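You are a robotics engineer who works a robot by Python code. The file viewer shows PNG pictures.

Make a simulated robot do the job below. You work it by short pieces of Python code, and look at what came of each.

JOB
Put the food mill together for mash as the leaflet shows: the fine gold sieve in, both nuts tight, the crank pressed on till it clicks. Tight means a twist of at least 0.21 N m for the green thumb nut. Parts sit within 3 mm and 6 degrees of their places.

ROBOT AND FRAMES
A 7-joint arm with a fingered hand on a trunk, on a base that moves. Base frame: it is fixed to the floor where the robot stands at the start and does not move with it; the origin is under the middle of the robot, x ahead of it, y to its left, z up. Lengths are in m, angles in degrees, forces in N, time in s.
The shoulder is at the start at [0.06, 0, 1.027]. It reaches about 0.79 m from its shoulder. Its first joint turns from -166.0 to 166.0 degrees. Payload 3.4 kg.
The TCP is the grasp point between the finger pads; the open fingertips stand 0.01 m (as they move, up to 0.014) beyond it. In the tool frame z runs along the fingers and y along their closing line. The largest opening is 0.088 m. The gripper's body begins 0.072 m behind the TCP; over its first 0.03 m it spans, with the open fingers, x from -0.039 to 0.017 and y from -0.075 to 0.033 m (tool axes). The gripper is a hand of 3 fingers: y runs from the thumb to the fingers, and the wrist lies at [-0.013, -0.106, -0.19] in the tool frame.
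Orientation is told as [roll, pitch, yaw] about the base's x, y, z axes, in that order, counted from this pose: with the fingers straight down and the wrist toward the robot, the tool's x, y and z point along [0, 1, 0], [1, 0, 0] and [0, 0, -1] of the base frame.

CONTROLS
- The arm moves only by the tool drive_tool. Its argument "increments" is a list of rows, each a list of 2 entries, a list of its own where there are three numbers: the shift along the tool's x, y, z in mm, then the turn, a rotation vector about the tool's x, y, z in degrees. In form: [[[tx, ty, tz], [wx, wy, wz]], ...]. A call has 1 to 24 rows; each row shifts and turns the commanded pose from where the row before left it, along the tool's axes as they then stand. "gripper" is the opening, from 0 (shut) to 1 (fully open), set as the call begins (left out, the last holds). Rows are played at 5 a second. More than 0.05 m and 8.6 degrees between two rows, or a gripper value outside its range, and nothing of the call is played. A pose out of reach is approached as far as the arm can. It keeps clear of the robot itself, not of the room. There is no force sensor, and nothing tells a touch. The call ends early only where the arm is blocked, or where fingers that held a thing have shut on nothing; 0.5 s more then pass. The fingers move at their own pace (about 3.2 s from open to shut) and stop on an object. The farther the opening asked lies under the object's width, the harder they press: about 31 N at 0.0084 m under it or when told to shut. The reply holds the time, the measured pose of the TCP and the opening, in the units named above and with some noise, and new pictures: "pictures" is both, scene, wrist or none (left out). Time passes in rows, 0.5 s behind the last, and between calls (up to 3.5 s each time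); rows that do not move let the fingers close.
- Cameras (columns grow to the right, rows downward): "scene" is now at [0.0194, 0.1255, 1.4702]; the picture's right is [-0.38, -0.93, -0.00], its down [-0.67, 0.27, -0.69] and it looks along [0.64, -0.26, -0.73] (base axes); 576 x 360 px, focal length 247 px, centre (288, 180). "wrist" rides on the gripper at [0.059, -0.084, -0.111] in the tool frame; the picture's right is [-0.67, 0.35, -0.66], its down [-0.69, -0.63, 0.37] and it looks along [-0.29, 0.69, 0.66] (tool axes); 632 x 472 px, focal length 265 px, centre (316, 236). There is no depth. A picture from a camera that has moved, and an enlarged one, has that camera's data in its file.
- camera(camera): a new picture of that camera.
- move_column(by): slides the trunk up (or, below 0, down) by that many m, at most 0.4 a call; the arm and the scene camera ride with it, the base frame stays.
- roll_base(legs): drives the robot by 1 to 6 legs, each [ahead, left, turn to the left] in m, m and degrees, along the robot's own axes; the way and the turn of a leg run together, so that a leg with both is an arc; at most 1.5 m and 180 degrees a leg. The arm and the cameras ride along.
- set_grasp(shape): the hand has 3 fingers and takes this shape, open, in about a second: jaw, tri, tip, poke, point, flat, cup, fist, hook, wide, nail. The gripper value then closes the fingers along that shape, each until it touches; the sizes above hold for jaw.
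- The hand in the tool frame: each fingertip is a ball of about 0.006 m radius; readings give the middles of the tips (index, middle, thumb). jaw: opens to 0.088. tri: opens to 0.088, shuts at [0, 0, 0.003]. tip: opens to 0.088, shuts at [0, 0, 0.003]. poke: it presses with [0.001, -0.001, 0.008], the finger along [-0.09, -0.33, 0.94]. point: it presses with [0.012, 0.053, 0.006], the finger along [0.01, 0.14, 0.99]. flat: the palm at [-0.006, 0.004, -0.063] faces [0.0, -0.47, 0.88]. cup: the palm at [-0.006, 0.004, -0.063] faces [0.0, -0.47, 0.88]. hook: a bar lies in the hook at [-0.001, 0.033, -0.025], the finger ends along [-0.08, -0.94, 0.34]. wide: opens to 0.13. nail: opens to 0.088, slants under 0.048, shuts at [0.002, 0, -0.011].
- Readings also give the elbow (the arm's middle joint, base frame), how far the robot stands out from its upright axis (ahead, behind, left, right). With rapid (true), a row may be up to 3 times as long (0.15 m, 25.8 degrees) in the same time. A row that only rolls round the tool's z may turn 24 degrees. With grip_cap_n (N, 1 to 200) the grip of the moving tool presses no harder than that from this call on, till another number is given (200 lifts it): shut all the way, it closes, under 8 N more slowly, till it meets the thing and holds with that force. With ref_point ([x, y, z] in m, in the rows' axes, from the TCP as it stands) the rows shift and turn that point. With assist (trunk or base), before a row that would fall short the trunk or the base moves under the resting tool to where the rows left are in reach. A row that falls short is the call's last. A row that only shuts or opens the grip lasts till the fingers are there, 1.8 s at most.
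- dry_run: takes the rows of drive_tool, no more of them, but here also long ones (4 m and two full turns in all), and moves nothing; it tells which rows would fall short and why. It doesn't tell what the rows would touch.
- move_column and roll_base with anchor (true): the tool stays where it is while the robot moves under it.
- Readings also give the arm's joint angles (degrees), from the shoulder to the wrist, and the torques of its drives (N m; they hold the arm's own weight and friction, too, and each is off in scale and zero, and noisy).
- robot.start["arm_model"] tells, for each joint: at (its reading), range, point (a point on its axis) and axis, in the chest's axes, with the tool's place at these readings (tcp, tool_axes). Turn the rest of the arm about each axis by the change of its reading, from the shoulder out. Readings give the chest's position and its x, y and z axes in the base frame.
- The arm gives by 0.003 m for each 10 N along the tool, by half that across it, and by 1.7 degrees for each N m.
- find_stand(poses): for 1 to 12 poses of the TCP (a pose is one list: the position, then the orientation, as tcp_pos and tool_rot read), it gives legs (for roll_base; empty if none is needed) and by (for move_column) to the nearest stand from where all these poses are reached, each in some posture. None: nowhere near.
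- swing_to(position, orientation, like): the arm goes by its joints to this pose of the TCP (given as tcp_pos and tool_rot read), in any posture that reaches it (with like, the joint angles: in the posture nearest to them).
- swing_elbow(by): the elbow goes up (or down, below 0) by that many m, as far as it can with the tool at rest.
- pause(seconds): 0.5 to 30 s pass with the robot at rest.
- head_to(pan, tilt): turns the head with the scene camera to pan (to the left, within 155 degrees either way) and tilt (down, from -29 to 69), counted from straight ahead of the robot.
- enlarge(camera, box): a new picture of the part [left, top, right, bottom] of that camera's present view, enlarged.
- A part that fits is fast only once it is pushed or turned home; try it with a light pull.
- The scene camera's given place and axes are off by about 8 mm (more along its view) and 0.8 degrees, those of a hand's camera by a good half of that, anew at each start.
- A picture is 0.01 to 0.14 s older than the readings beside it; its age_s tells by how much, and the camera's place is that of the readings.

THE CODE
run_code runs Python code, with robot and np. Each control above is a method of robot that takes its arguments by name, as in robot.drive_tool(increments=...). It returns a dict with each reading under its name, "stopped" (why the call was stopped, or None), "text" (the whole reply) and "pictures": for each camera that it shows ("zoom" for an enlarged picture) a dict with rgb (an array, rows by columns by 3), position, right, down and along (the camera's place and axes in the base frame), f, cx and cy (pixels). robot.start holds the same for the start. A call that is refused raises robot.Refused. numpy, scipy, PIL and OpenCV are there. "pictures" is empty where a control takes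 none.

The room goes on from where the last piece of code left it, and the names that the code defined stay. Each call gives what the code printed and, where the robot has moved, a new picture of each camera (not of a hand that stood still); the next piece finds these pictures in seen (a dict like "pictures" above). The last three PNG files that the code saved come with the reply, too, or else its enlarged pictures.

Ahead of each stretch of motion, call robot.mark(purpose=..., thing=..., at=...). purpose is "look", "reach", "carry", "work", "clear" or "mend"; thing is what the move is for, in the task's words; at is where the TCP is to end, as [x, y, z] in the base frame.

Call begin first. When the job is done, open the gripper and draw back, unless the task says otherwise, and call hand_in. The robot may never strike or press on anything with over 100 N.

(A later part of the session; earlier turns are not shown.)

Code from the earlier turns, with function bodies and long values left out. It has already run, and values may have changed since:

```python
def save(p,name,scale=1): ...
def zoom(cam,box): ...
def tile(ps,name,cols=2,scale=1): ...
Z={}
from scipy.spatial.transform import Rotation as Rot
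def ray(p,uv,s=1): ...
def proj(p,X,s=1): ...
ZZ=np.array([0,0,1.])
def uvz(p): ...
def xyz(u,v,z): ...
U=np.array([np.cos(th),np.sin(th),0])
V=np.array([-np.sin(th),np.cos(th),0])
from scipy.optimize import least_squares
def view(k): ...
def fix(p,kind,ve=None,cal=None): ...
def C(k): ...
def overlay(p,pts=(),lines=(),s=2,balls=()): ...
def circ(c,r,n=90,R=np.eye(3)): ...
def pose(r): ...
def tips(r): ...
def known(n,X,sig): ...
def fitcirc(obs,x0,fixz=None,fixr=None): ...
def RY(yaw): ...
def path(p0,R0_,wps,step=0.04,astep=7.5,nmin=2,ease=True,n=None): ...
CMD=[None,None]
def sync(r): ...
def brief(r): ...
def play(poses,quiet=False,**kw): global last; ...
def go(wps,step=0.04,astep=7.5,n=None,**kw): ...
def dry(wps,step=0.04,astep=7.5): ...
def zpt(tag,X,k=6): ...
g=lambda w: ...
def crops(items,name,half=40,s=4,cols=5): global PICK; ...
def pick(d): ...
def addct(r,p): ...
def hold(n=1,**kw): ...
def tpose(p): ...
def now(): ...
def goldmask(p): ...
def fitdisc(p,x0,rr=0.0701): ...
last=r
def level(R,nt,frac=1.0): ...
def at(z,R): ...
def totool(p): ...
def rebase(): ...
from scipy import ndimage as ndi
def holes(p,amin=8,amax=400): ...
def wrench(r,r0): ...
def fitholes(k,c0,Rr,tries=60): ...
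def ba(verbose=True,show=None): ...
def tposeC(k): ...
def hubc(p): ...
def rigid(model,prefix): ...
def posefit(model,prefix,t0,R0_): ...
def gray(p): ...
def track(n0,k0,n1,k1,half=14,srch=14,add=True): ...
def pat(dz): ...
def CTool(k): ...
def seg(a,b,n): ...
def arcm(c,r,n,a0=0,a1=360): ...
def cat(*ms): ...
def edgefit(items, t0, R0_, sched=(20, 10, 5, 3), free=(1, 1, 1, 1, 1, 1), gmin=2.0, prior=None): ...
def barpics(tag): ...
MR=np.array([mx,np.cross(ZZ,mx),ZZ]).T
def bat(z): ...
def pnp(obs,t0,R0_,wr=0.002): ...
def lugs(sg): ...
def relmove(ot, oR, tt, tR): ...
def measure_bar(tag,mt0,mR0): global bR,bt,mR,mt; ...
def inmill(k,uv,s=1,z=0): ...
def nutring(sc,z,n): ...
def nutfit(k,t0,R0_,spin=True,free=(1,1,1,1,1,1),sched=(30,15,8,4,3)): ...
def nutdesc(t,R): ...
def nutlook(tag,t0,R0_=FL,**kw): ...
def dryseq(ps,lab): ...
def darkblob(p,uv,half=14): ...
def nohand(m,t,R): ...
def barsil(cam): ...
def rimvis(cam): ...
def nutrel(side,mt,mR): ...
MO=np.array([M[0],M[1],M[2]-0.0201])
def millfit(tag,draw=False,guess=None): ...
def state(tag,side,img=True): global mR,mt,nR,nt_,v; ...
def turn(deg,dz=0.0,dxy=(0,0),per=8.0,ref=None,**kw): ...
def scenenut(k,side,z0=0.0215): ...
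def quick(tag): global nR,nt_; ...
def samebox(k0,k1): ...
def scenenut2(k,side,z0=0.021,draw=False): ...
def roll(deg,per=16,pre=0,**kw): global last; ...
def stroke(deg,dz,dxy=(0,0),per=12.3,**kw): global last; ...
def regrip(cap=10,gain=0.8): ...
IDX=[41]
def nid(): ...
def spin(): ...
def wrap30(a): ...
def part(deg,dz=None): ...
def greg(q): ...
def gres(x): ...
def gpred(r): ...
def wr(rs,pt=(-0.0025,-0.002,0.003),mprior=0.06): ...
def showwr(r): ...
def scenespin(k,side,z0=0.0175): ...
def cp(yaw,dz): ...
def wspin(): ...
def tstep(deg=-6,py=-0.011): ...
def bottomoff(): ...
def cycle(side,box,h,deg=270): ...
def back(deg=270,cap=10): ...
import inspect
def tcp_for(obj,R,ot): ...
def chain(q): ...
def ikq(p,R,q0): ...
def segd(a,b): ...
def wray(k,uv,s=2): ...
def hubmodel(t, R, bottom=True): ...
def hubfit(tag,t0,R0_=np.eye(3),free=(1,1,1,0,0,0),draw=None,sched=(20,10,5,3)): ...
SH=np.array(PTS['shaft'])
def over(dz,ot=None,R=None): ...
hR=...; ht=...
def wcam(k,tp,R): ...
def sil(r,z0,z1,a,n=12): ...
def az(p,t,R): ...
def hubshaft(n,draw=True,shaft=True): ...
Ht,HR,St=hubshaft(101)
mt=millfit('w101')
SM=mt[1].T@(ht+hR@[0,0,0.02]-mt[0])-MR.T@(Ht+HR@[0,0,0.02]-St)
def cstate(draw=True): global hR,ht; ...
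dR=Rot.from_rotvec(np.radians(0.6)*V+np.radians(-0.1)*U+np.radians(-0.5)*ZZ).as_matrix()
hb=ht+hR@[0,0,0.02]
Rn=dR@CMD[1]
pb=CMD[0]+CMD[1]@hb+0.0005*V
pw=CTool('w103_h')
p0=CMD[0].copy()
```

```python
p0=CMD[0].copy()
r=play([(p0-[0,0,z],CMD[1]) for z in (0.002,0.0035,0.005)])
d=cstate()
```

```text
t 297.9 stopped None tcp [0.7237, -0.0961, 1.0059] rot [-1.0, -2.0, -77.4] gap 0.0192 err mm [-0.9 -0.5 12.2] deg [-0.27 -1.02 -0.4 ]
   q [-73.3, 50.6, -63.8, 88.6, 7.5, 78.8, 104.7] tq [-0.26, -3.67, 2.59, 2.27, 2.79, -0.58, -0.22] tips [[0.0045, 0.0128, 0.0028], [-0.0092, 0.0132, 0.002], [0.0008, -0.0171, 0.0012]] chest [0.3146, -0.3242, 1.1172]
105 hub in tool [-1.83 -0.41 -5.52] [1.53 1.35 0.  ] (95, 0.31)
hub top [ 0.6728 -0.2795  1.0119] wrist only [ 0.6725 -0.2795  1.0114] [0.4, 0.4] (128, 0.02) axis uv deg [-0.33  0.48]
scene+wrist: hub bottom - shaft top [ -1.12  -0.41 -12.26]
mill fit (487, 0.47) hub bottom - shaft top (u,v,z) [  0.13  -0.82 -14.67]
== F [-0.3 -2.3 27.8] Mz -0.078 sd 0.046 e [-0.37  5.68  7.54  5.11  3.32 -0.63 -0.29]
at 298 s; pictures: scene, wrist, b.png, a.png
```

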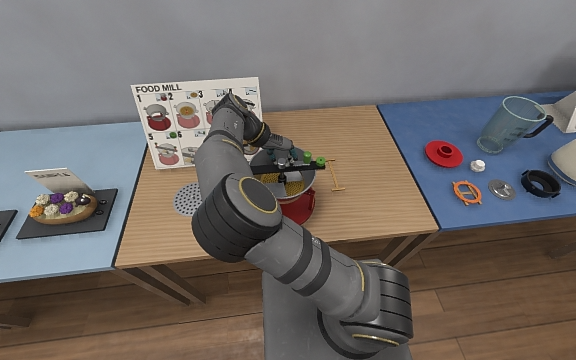

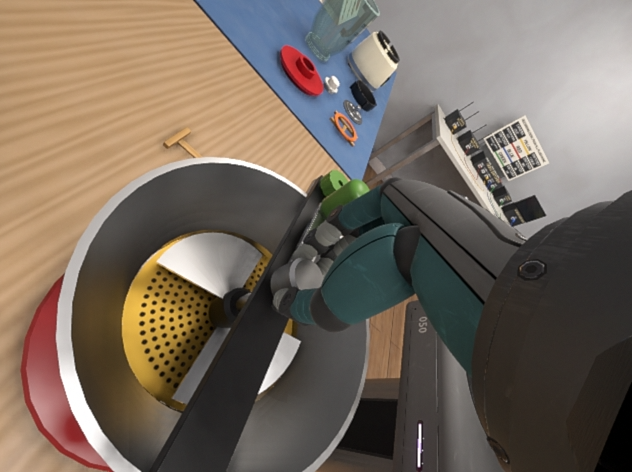

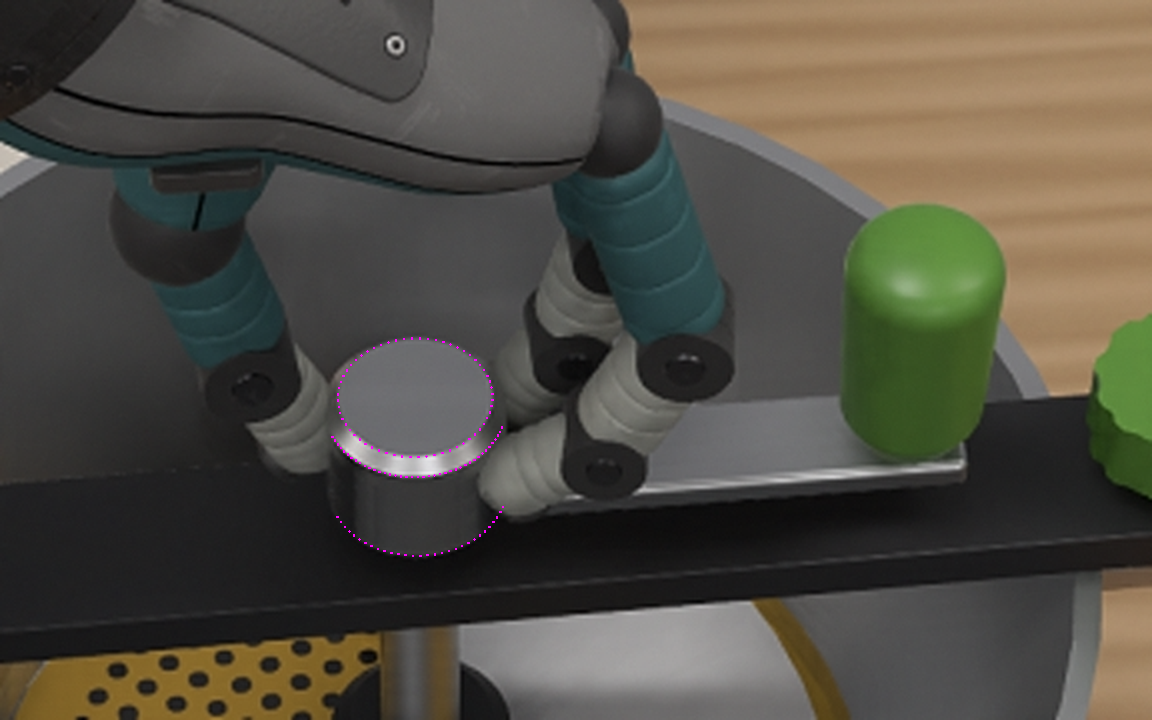

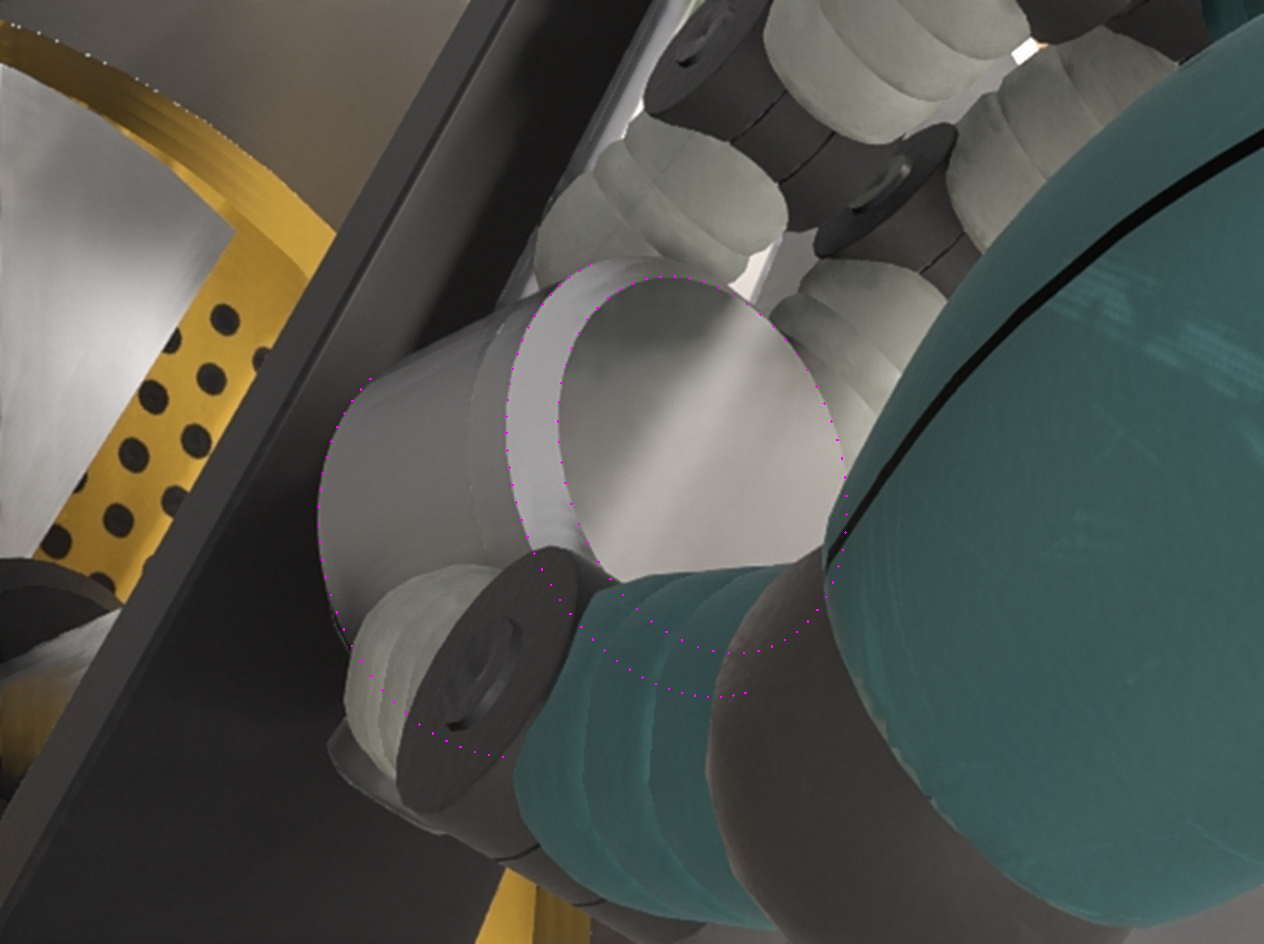

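```python
Z['w105_p']=zoom('wrist',[140,230,330,372]); Z['s105_p']=zoom('scene',[250,150,322,195])
p0=CMD[0].copy(); print(p0)
robot.mark(purpose='work',thing='crank',at=[float(p0[0]),float(p0[1]),1.0098])
r=play([(np.r_[p0[:2],z],CMD[1]) for z in (0.999,1.004,1.007,1.0088,1.0098)],grip_cap_n=11)
d=cstate(False); n=IDX[0]
Z[f'w{n}_p']=zoom('wrist',[140,230,330,372]); Z[f's{n}_p']=zoom('scene',[250,150,322,195])
tile([Z['w105_p'],Z[f'w{n}_p']],'a.png',2,1.5); tile([Z['s105_p'],Z[f's{n}_p']],'b.png',2,1.6)
```

```text
[ 0.7246 -0.0956  0.9937]
t 299.1 stopped None tcp [0.7236, -0.0956, 1.0088] rot [-1.7, -1.6, -77.4] gap 0.0176 err mm [-1.  0. -1.] deg [-0.04 -0.24 -0.43]
   q [-73.6, 49.6, -64.1, 88.7, 7.2, 79.5, 104.1] tq [-0.19, -9.88, -5.49, -3.26, -0.66, 0.11, 0.06] tips [[0.0061, 0.0141, 0.0026], [-0.0093, 0.0129, 0.0035], [0.0008, -0.0171, 0.0012]] chest [0.3161, -0.3232, 1.1164]
106 hub in tool [-1.26 -1.11 -4.56] [ 2.    2.07 -0.  ] (94, 0.16)
hub top [ 0.673  -0.2788  1.0131] wrist only [ 0.6731 -0.2783  1.0134] [0.2, 0.2] (127, 0.24) axis uv deg [-0.39 -0.38]
scene+wrist: hub bottom - shaft top [ -0.93   0.64 -11.13]
mill fit (501, 0.48) hub bottom - shaft top (u,v,z) [  0.33   1.03 -12.03]
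== F [-0.4 -0.4 -2.2] Mz -0.005 sd 0.046 e [-0.3  -0.75 -0.58 -0.19 -0.08  0.08 -0.01]
at 299 s; pictures: scene, wrist, a.png, b.png
```

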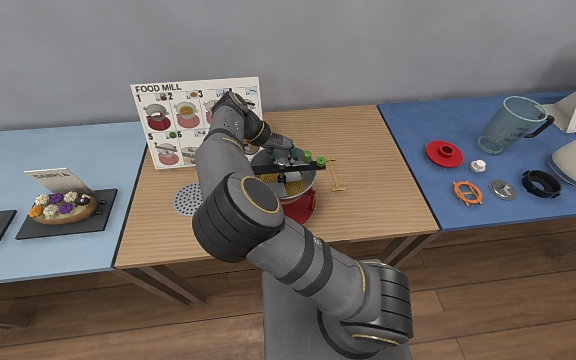

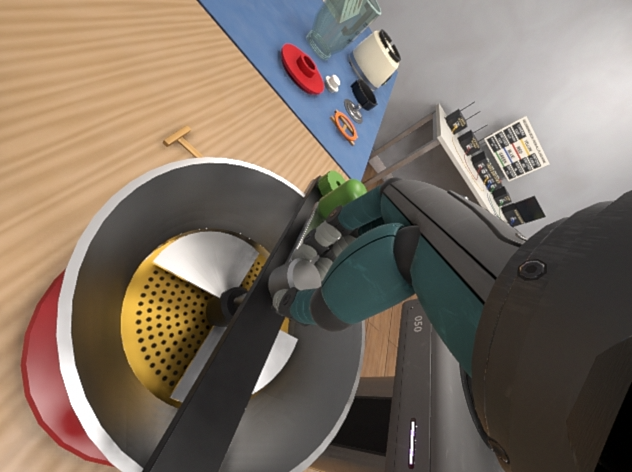

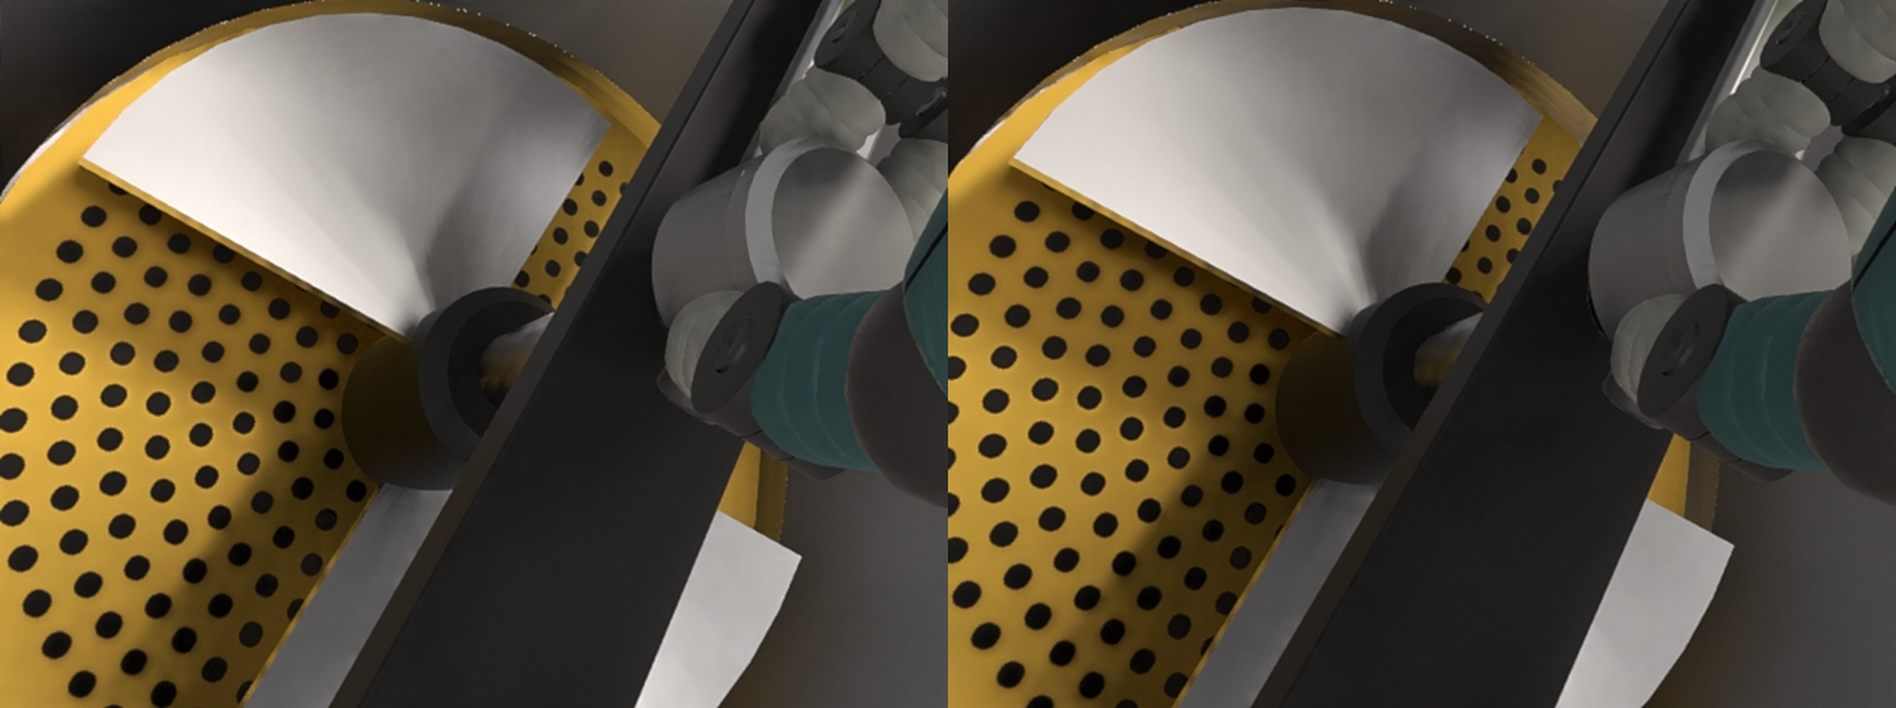

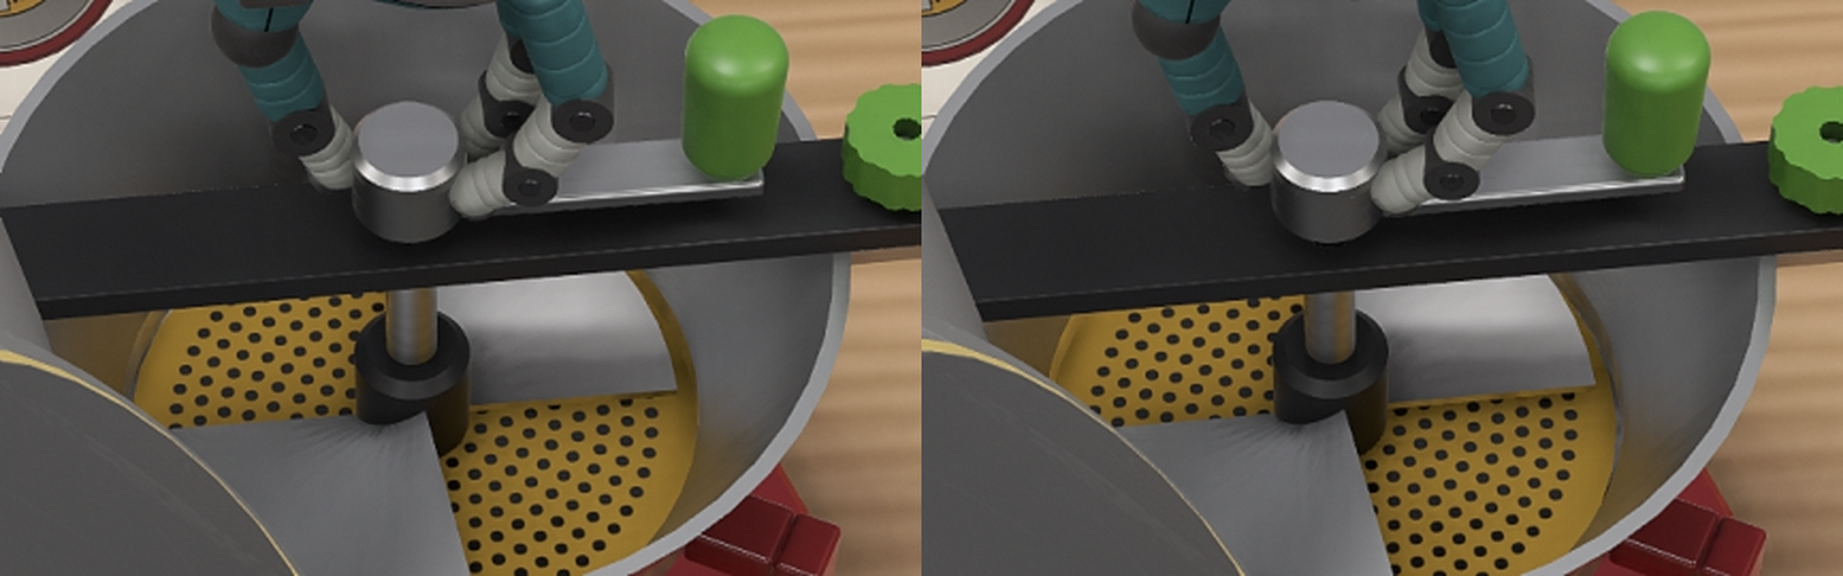

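```python
import cv2
def ecc(k0,k1,box,s):
    a=np.asarray(Z[k0]['rgb']).astype(np.float32).mean(2); b=np.asarray(Z[k1]['rgb']).astype(np.float32).mean(2)
    a=ndi.gaussian_filter(a,0.8); b=ndi.gaussian_filter(b,0.8)
    l,t,rr,bb=[int(x/s) for x in box]; T=a[t:bb,l:rr]; m=14
    l0,t0=max(0,l-m),max(0,t-m); res=cv2.matchTemplate(b[t0:bb+m,l0:rr+m],T,cv2.TM_CCOEFF_NORMED); j,i=np.unravel_index(res.argmax(),res.shape)
    yy,xx=np.mgrid[t:bb,l:rr]
    def f(x):
        v=ndi.map_coordinates(b,[yy+x[1],xx+x[0]],order=3); return (x[2]*v+x[3]-T).ravel()
    x=least_squares(f,[l0+i-l,t0+j-t,1,0],loss='soft_l1',f_scale=3).x
    return np.round(x[:2],2),round(float(res.max()),2)
for nm,box in dict(hub=(375,95,450,200),knob=(680,10,792,120),nut=(838,85,905,215),rim=(20,20,160,130),rim2=(650,470,760,560),phub=(350,305,475,400),blade=(380,405,470,470),bladeR=(630,330,685,395),sieveR=(490,420,660,530),sieveL=(190,320,350,410)).items():
    print('scene',nm,ecc('s105_p','s106_p',box,1.6))
for nm,box in dict(hub=(700,140,860,280),phub=(400,290,500,440),bladeL=(70,130,130,180),blade2=(750,520,820,600),sieve=(40,260,320,600),bar=(560,80,700,330)).items():
    print('wrist',nm,ecc('w105_p','w106_p',box,1.5))
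for k in('s106_p','w106_p'):
  for nm,X in dict(hub=SH+[0,0,0.007],phub=MO-[0,0,0.04],sieve=MO-[0,0,0.07]).items():
    p=C(k); print(k,nm,'px per mm u,v,z',[np.round(proj(p,X+0.001*a)-proj(p,X),2) for a in(U,V,ZZ)])
```

```text
scene hub (array([-0.97,  0.29]), 0.99)
scene knob (array([-0.  , -2.12]), 0.99)
scene nut (array([2.95, 1.86]), 1.0)
scene rim (array([ 1.01, -0.16]), 0.99)
scene rim2 (array([2.75, 2.67]), 0.99)
scene phub (array([-2.,  0.]), 0.97)
scene blade (array([-1.06, -0.63]), 0.99)
scene bladeR (array([-2.  , -2.01]), 0.98)
scene sieveR (array([-1.56,  1.47]), 0.96)
scene sieveL (array([-2.05,  1.01]), 1.0)
wrist hub (array([-6.98,  1.03]), 0.98)
wrist phub (array([-7.84, -3.72]), 0.99)
wrist bladeL (array([-11.18,   0.06]), 1.0)
wrist blade2 (array([-10.21,  -7.14]), 1.0)
wrist sieve (array([-11.57,  -4.14]), 0.98)
wrist bar (array([-9.87, -1.95]), 0.95)
s106_p hub px per mm u,v,z [array([-0.24, -2.16]), array([-2.83,  0.2 ]), array([-0.03, -1.84])]
s106_p phub px per mm u,v,z [array([-0.22, -2.09]), array([-2.6 ,  0.19]), array([-0.03, -1.55])]
s106_p sieve px per mm u,v,z [array([-0.21, -2.05]), array([-2.51,  0.19]), array([-0.03, -1.45])]
w106_p hub px per mm u,v,z [array([-3.86, -3.55]), array([-1.93,  4.34]), array([ 3.77, -1.48])]
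w106_p phub px per mm u,v,z [array([-3.3 , -2.56]), array([-2.22,  3.6 ]), array([ 2.17, -0.85])]
w106_p sieve px per mm u,v,z [array([-3.1, -2.3]), array([-2.22,  3.36]), array([ 1.81, -0.71])]
at 299 s; pictures: none, as the robot has not moved
```

```python
p0=CMD[0].copy()-0.0004*V
robot.mark(purpose='work',thing='crank',at=[float(p0[0]),float(p0[1]),1.0128])
r=play([(p0+[0,0,z],CMD[1]) for z in (0.0015,0.003)])
d=cstate(False); n=IDX[0]
Z[f'w{n}_p']=zoom('wrist',[140,230,330,372]); Z[f's{n}_p']=zoom('scene',[250,150,322,195])
tile([Z['w106_p'],Z[f'w{n}_p']],'a.png',2,1.5); tile([Z['s106_p'],Z[f's{n}_p']],'b.png',2,1.6)
SB=dict(hub=(375,95,450,200),knob=(680,10,792,120),nut=(838,85,905,215),red=(710,490,850,570),phub=(350,305,475,400),blade=(380,405,470,470),bladeR=(630,330,685,395),sieveR=(490,420,660,530),sieveL=(190,320,350,410))
WB=dict(hub=(700,140,860,280),phub=(400,290,500,440),bladeL=(55,130,115,180),blade2=(740,510,810,590),sieve=(40,260,320,600))
for nm,box in SB.items(): print('scene',nm,ecc('s106_p',f's{n}_p',box,1.6))
for nm,box in WB.items(): print('wrist',nm,ecc('w106_p',f'w{n}_p',box,1.5))
```

```text
t 300.0 stopped None tcp [0.7233, -0.097, 1.0131] rot [-1.7, -1.6, -77.4] gap 0.0176 err mm [-1.4 -1.   0.3] deg [-0.04 -0.24 -0.43]
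   q [-73.5, 49.2, -64.3, 88.5, 7.0, 79.8, 103.8] tq [0.31, -9.1, -4.98, -3.57, -0.61, 0.18, 0.03] tips [[0.0061, 0.0141, 0.0026], [-0.0093, 0.0129, 0.0035], [0.0008, -0.0171, 0.0012]] chest [0.3161, -0.3231, 1.1165]
107 hub in tool [-1.23 -0.84 -4.39] [2.61 2.18 0.01] (94, 0.2)
hub top [ 0.6727 -0.2801  1.0177] wrist only [ 0.6725 -0.2799  1.0175] [0.3, 0.3] (125, 0.01) axis uv deg [-0.53 -0.99]
scene+wrist: hub bottom - shaft top [-1.22 -0.45 -6.49]
mill fit (499, 0.48) hub bottom - shaft top (u,v,z) [ 0.16 -0.08 -7.79]
== F [-0.6 -0.1 -1. ] Mz -0.015 sd 0.046 e [ 0.2   0.01 -0.09 -0.46 -0.04  0.16 -0.04]
scene hub (array([ 3.96, -8.29]), 0.99)
scene knob (array([ 5., -6.]), 0.92)
scene nut (array([-0.19,  0.11]), 1.0)
scene red (array([-0.17,  0.02]), 1.0)
scene phub (array([ 1.  , -7.04]), 0.93)
scene blade (array([ 0.95, -7.15]), 0.96)
scene bladeR (array([ 0.16, -5.78]), 0.99)
scene sieveR (array([-0.21,  0.09]), 0.99)
scene sieveL (array([-0.15,  0.11]), 0.98)
wrist hub (array([-0.  , -1.04]), 0.99)
wrist phub (array([-0.03,  0.01]), 0.97)
wrist bladeL (array([-4.,  3.]), 1.0)
wrist blade2 (array([-1.91,  1.09]), 1.0)
wrist sieve (array([-10.38,   6.57]), 0.93)
at 300 s; pictures: scene, wrist, a.png, b.png
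```

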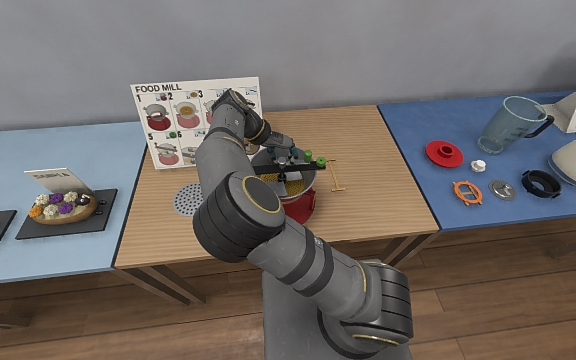

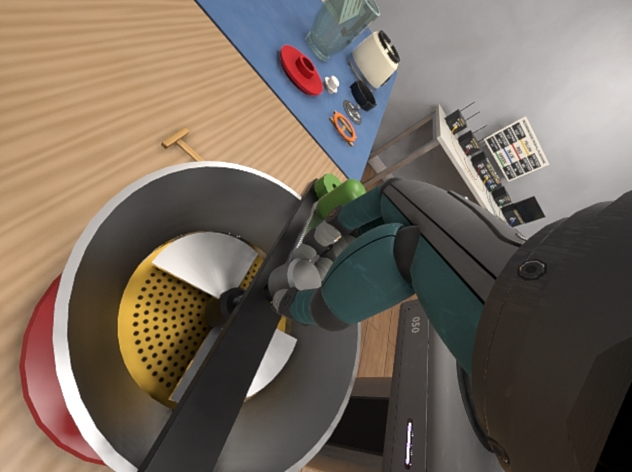

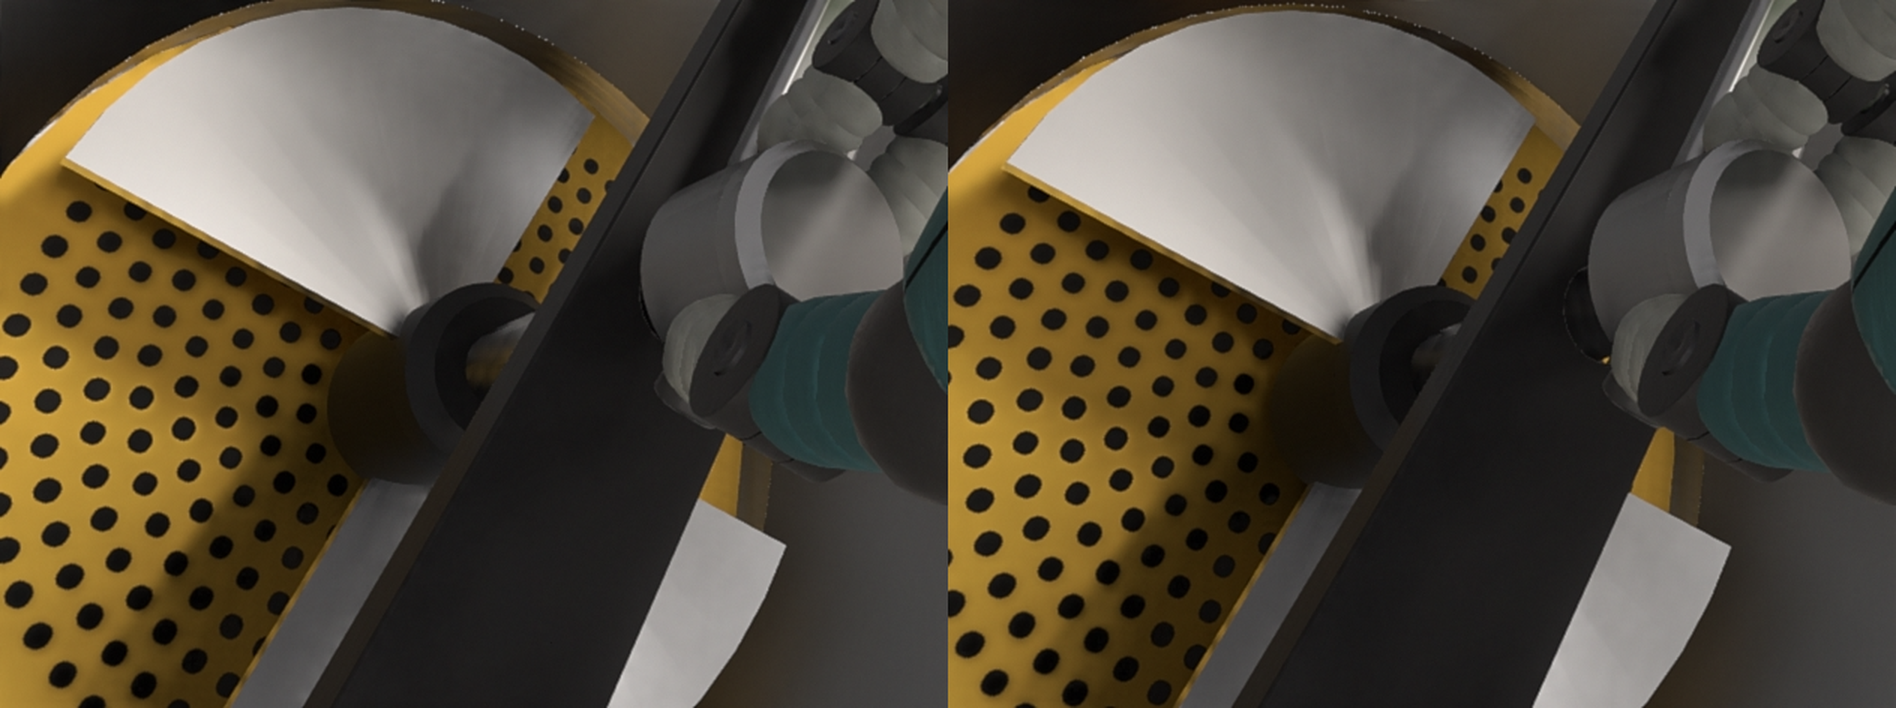

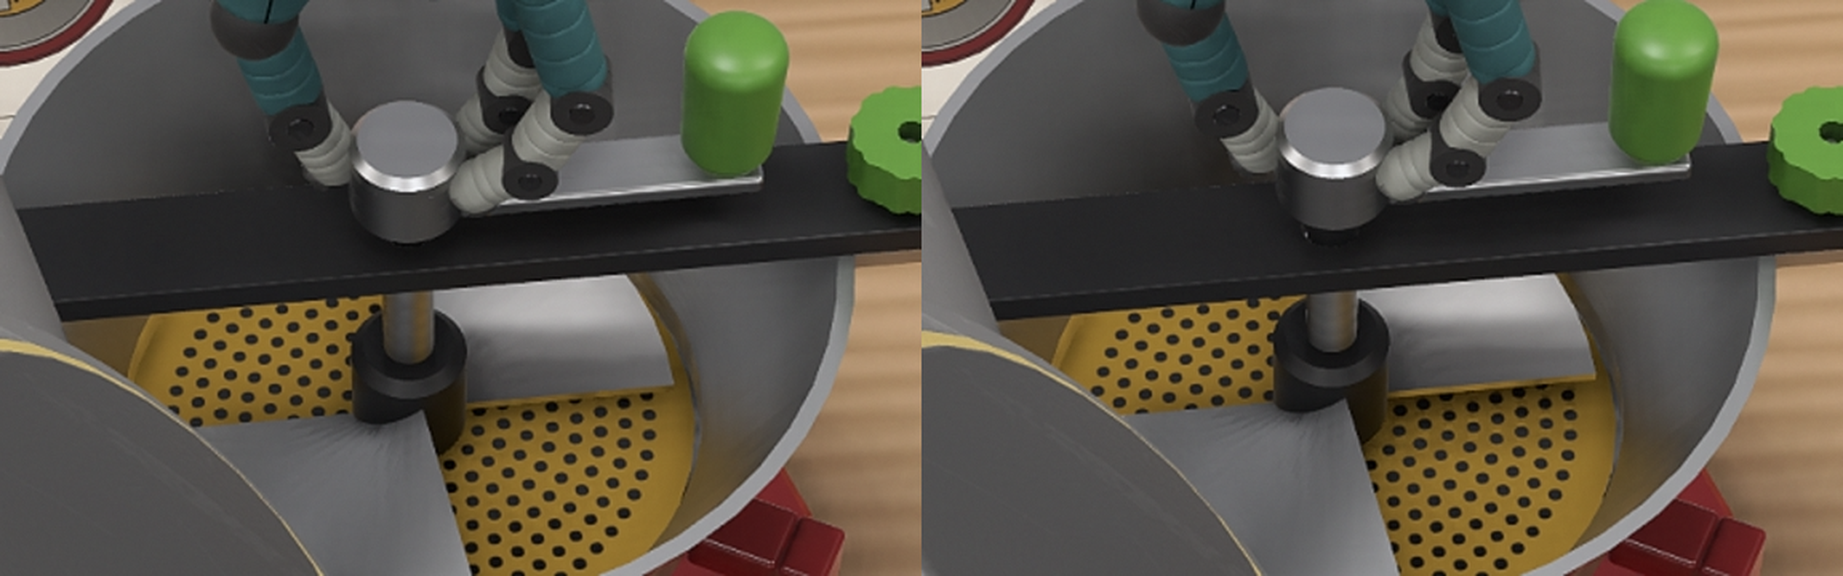

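```python
p0=CMD[0].copy()
robot.mark(purpose='work',thing='crank',at=[float(p0[0]),float(p0[1]),1.0065])
r=play([(np.r_[p0[:2],z],CMD[1]) for z in (1.0105,1.008,1.0058,1.004)])
d=cstate(False); n=IDX[0]
Z[f'w{n}_p']=zoom('wrist',[140,230,330,372]); Z[f's{n}_p']=zoom('scene',[250,150,322,195])
tile([Z['w105_p'],Z[f'w{n}_p']],'a.png',2,1.5); tile([Z['s105_p'],Z[f's{n}_p']],'b.png',2,1.6)
for nm,box in SB.items(): print('scene',nm,ecc('s106_p',f's{n}_p',box,1.6),ecc('s105_p',f's{n}_p',box,1.6))
```

```text
t 300.9 stopped None tcp [0.7237, -0.0948, 1.0072] rot [-1.5, -1.6, -77.4] gap 0.0176 err mm [-1.   1.2  3.2] deg [ 0.01 -0.44 -0.42]
   q [-73.4, 49.9, -63.8, 88.7, 7.4, 79.1, 104.3] tq [0.14, -7.9, -3.69, -2.15, -0.01, 0.02, 0.08] tips [[0.0061, 0.0141, 0.0026], [-0.0093, 0.0129, 0.0035], [0.0008, -0.0171, 0.0012]] chest [0.3158, -0.3233, 1.1166]
108 hub in tool [-1.18 -0.95 -4.76] [ 1.7   1.91 -0.  ] (93, 0.16)
hub top [ 0.6733 -0.2784  1.0115] wrist only [ 0.6735 -0.2777  1.012 ] [0.3, 0.3] (127, 0.01) axis uv deg [-0.41 -0.08]
scene+wrist: hub bottom - shaft top [ -0.64   0.86 -12.73]
mill fit (499, 0.48) hub bottom - shaft top (u,v,z) [  0.5    1.2  -13.87]
== F [-0.2 -0.2  4.8] Mz 0.063 sd 0.046 e [ 0.03  1.32  1.23  0.87  0.55 -0.01  0.01]
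scene hub (array([-0.97,  2.07]), 1.0) (array([-1.9 ,  2.19]), 0.99)
scene knob (array([-1.16,  0.21]), 0.99) (array([-1.79, -1.72]), 0.99)
scene nut (array([-0.25,  0.12]), 1.0) (array([2.68, 2.01]), 1.0)
scene red (array([-0.13,  0.02]), 1.0) (array([2.57, 2.59]), 0.99)
scene phub (array([-0.17,  1.94]), 0.98) (array([-2.11,  1.17]), 0.98)
scene blade (array([0.01, 1.08]), 0.99) (array([-1.04,  1.24]), 0.99)
scene bladeR (array([-0.92,  0.69]), 0.99) (array([-2.95, -1.88]), 0.97)
scene sieveR (array([-0.19,  0.13]), 0.99) (array([-2.,  2.]), 0.98)
scene sieveL (array([ 0., -0.]), 0.99) (array([-2.19,  1.19]), 0.99)
at 301 s; pictures: scene, wrist, a.png, b.png
```

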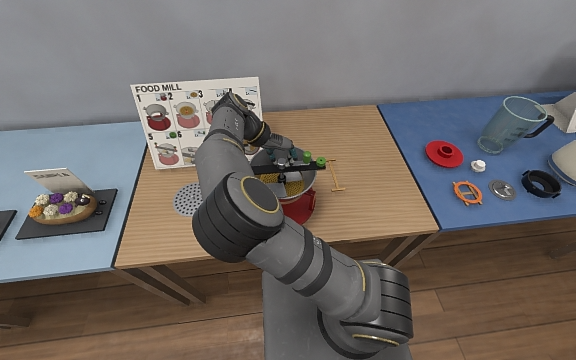

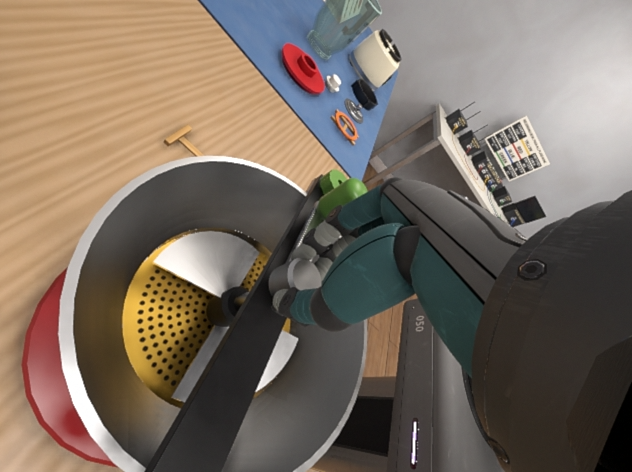

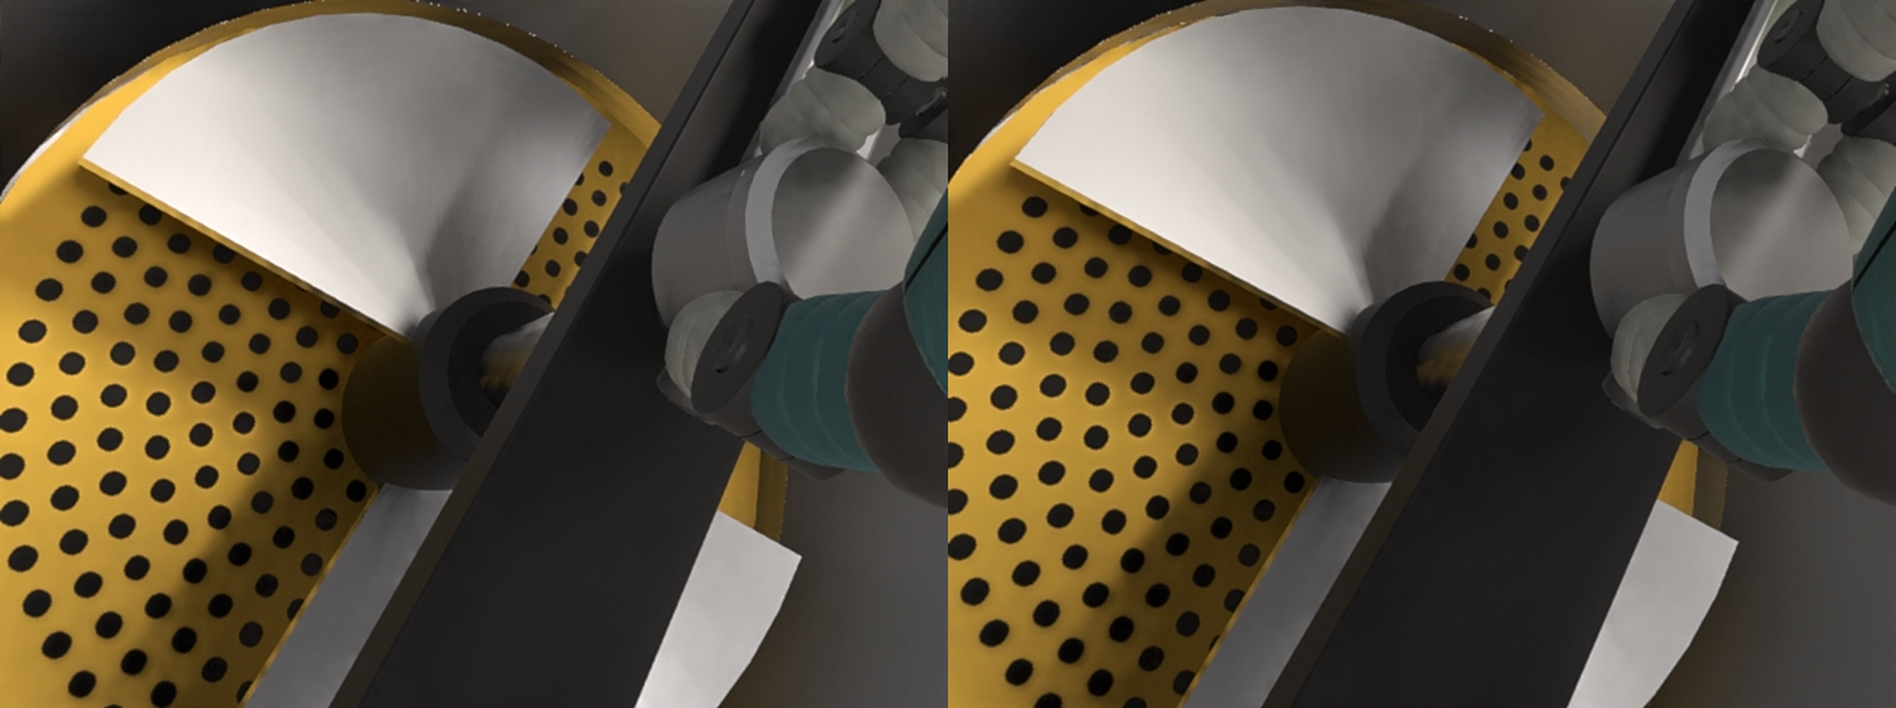

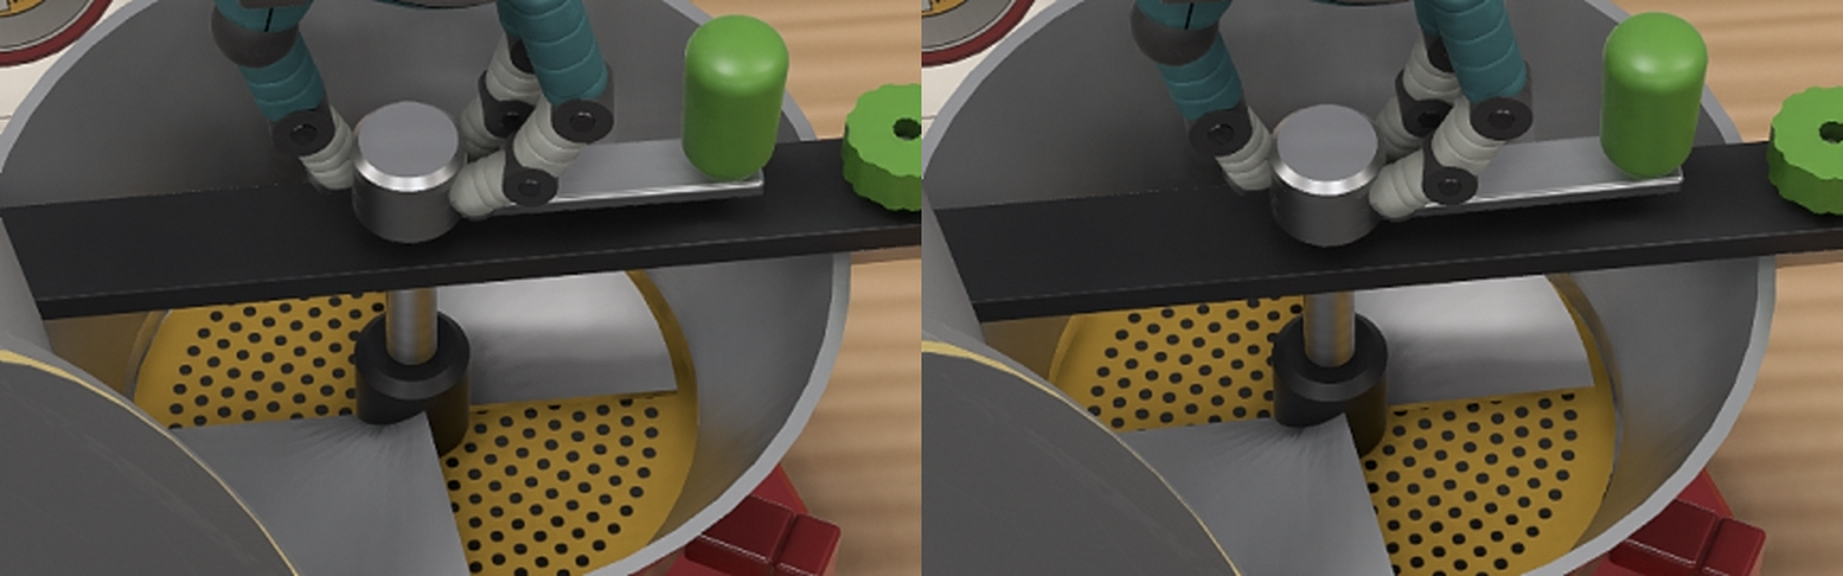

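```python
p0=CMD[0].copy(); R0c=CMD[1].copy(); PE=xyz(0.63,-0.16,1.15)
robot.mark(purpose='clear',thing='crank',at=[float(x) for x in PE])
r=play([(np.r_[p0[:2],z],R0c) for z in (1.007,1.008,1.0085,1.011)],gripper=g(0.042))
if r['finger_gap']>0.036:
    r=play([(np.r_[p0[:2],z],R0c) for z in (1.022,1.04,1.058)])
    wps=[(xyz(0.665,-0.26,1.11),RY(-73)),(PE,RY(-60))]
    ps=path(CMD[0],CMD[1],wps,0.03,7)
    if dryseq(ps,'back'): r=play(ps,gripper=1,grip_cap_n=200)
print(r['text'])
```

```text
t 302.3 stopped None tcp [0.7235, -0.0956, 1.0121] rot [-1.6, -1.5, -77.4] gap 0.0399 err mm [-1.2  0.4  1.1] deg [ 0.08 -0.32 -0.42]
   q [-73.4, 49.4, -64.0, 88.3, 7.1, 79.8, 104.0] tq [0.21, -8.99, -4.72, -3.18, -0.46, 0.05, 0.05] tips [[0.0059, 0.0274, 0.0041], [-0.0088, 0.0268, 0.0031], [-0.0002, -0.0283, 0.0025]] chest [0.316, -0.3232, 1.1165]
t 303.8 stopped None tcp [0.7229, -0.0958, 1.0574] rot [-1.6, -1.5, -77.4] gap 0.041 err mm [-1.8  0.2 -0.6] deg [ 0.08 -0.32 -0.42]
   q [-74.8, 46.4, -68.0, 85.1, 5.2, 85.5, 101.5] tq [0.18, -8.45, -4.52, -3.21, -0.46, 0.07, 0.07] tips [[0.0048, 0.027, 0.0039], [-0.0088, 0.0268, 0.0031], [-0.0002, -0.0283, 0.0025]] chest [0.3162, -0.3232, 1.1152]
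back ok
t 306.0 stopped None tcp [0.6479, 0.0078, 1.1467] rot [0.3, 0.0, -60.5] gap 0.0814 err mm [-2.  -0.7 -3.3] deg [ 0.15 -0.26 -0.5 ]
   q [-87.8, 40.4, -67.9, 71.3, 0.5, 97.4, 99.3] tq [-0.23, -9.1, -4.18, -3.24, -0.5, -0.05, 0.04] tips [[0.0048, 0.0456, 0.0025], [-0.0097, 0.0496, 0.0031], [0.0002, -0.05, 0.001]] chest [0.3159, -0.3232, 1.1152]
time: 306.0
tcp_pos: [0.6479, 0.0078, 1.1467]
tool_rot: [0.3, 0.0, -60.5]
finger_gap: 0.0814
shape: jaw
fingertips: [[0.0048, 0.0456, 0.0025], [-0.0097, 0.0496, 0.0031], [0.0002, -0.05, 0.001]]
joint angles: [-87.8, 40.4, -67.9, 71.3, 0.5, 97.4, 99.3]
joint torques: [-0.23, -9.1, -4.18, -3.24, -0.5, -0.05, 0.04]
elbow: [0.3635, -0.1305, 1.3071]
joints allow a turn about the tool's z of: [20.0, -210.0]
trunk travel left (down, up): [-0.589, 0.001]
robot x, y, heading: [0.3178, -0.327, 14.9]
stands out: [0.455, 0.277, 0.394, 0.271]
chest position: [0.3159, -0.3232, 1.1152]
chest axes: [[0.966, 0.2587, 0.0005], [-0.2587, 0.966, -0.0012], [-0.0008, 0.001, 1.0]]
head pan, tilt: [-6.0, 55.0]
at 306 s; pictures: scene, wrist
```

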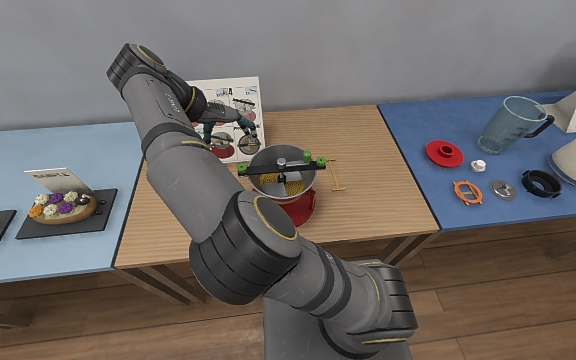

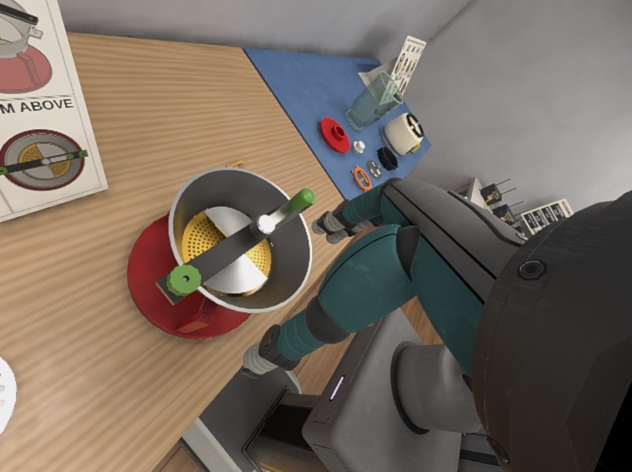

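```python
n=nid()
Z[f's{n}_full']=robot.camera(camera='scene')['pictures']['scene']; Z[f'w{n}_full']=robot.camera(camera='wrist')['pictures']['wrist']
Z[f's{n}_p']=zoom('scene',[250,150,322,195])
for nm,box in SB.items(): print('scene',nm,ecc('s108_p',f's{n}_p',box,1.6))
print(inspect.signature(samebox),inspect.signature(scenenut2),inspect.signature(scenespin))
for side,k0,nm in((-1,'s34_st','R'),(1,'s68_st','L')):
    try:
        samebox(k0,f's{n}_{nm}'); print(nm,scenenut2(f's{n}_{nm}',side,0.0175),scenespin(f's{n}_{nm}',side))
    except Exception as e: print(nm,'err',e)
zpt(f's{n}_m',MO,5); save(Z[f's{n}_m'],'a.png',2.2)
Z[f'w{n}_m']=zoom('wrist',[110,150,350,329]); save(Z[f'w{n}_m'],'b.png',2)
Z[f'w{n}_l']=zoom('wrist',[0,110,126,204]); zpt(f's{n}_l',xyz(0.82,-0.1,0.86),8); tile([Z[f'w{n}_l'],Z[f's{n}_l']],'c.png',2,1.4)
```

```text
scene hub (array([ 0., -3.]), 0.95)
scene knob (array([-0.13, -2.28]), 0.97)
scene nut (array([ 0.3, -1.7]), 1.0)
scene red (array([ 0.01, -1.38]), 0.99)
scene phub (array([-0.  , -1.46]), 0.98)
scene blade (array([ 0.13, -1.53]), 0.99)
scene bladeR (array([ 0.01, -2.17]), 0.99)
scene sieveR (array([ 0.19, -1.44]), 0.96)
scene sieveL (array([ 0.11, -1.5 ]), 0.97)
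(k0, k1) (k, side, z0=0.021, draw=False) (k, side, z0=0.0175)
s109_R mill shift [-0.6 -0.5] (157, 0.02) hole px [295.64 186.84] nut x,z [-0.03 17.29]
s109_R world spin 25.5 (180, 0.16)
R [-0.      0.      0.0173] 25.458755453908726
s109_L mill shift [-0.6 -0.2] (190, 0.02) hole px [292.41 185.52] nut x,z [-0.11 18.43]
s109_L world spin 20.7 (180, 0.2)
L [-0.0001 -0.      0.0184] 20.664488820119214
at 312 s; pictures: a.png, b.png, c.png
```

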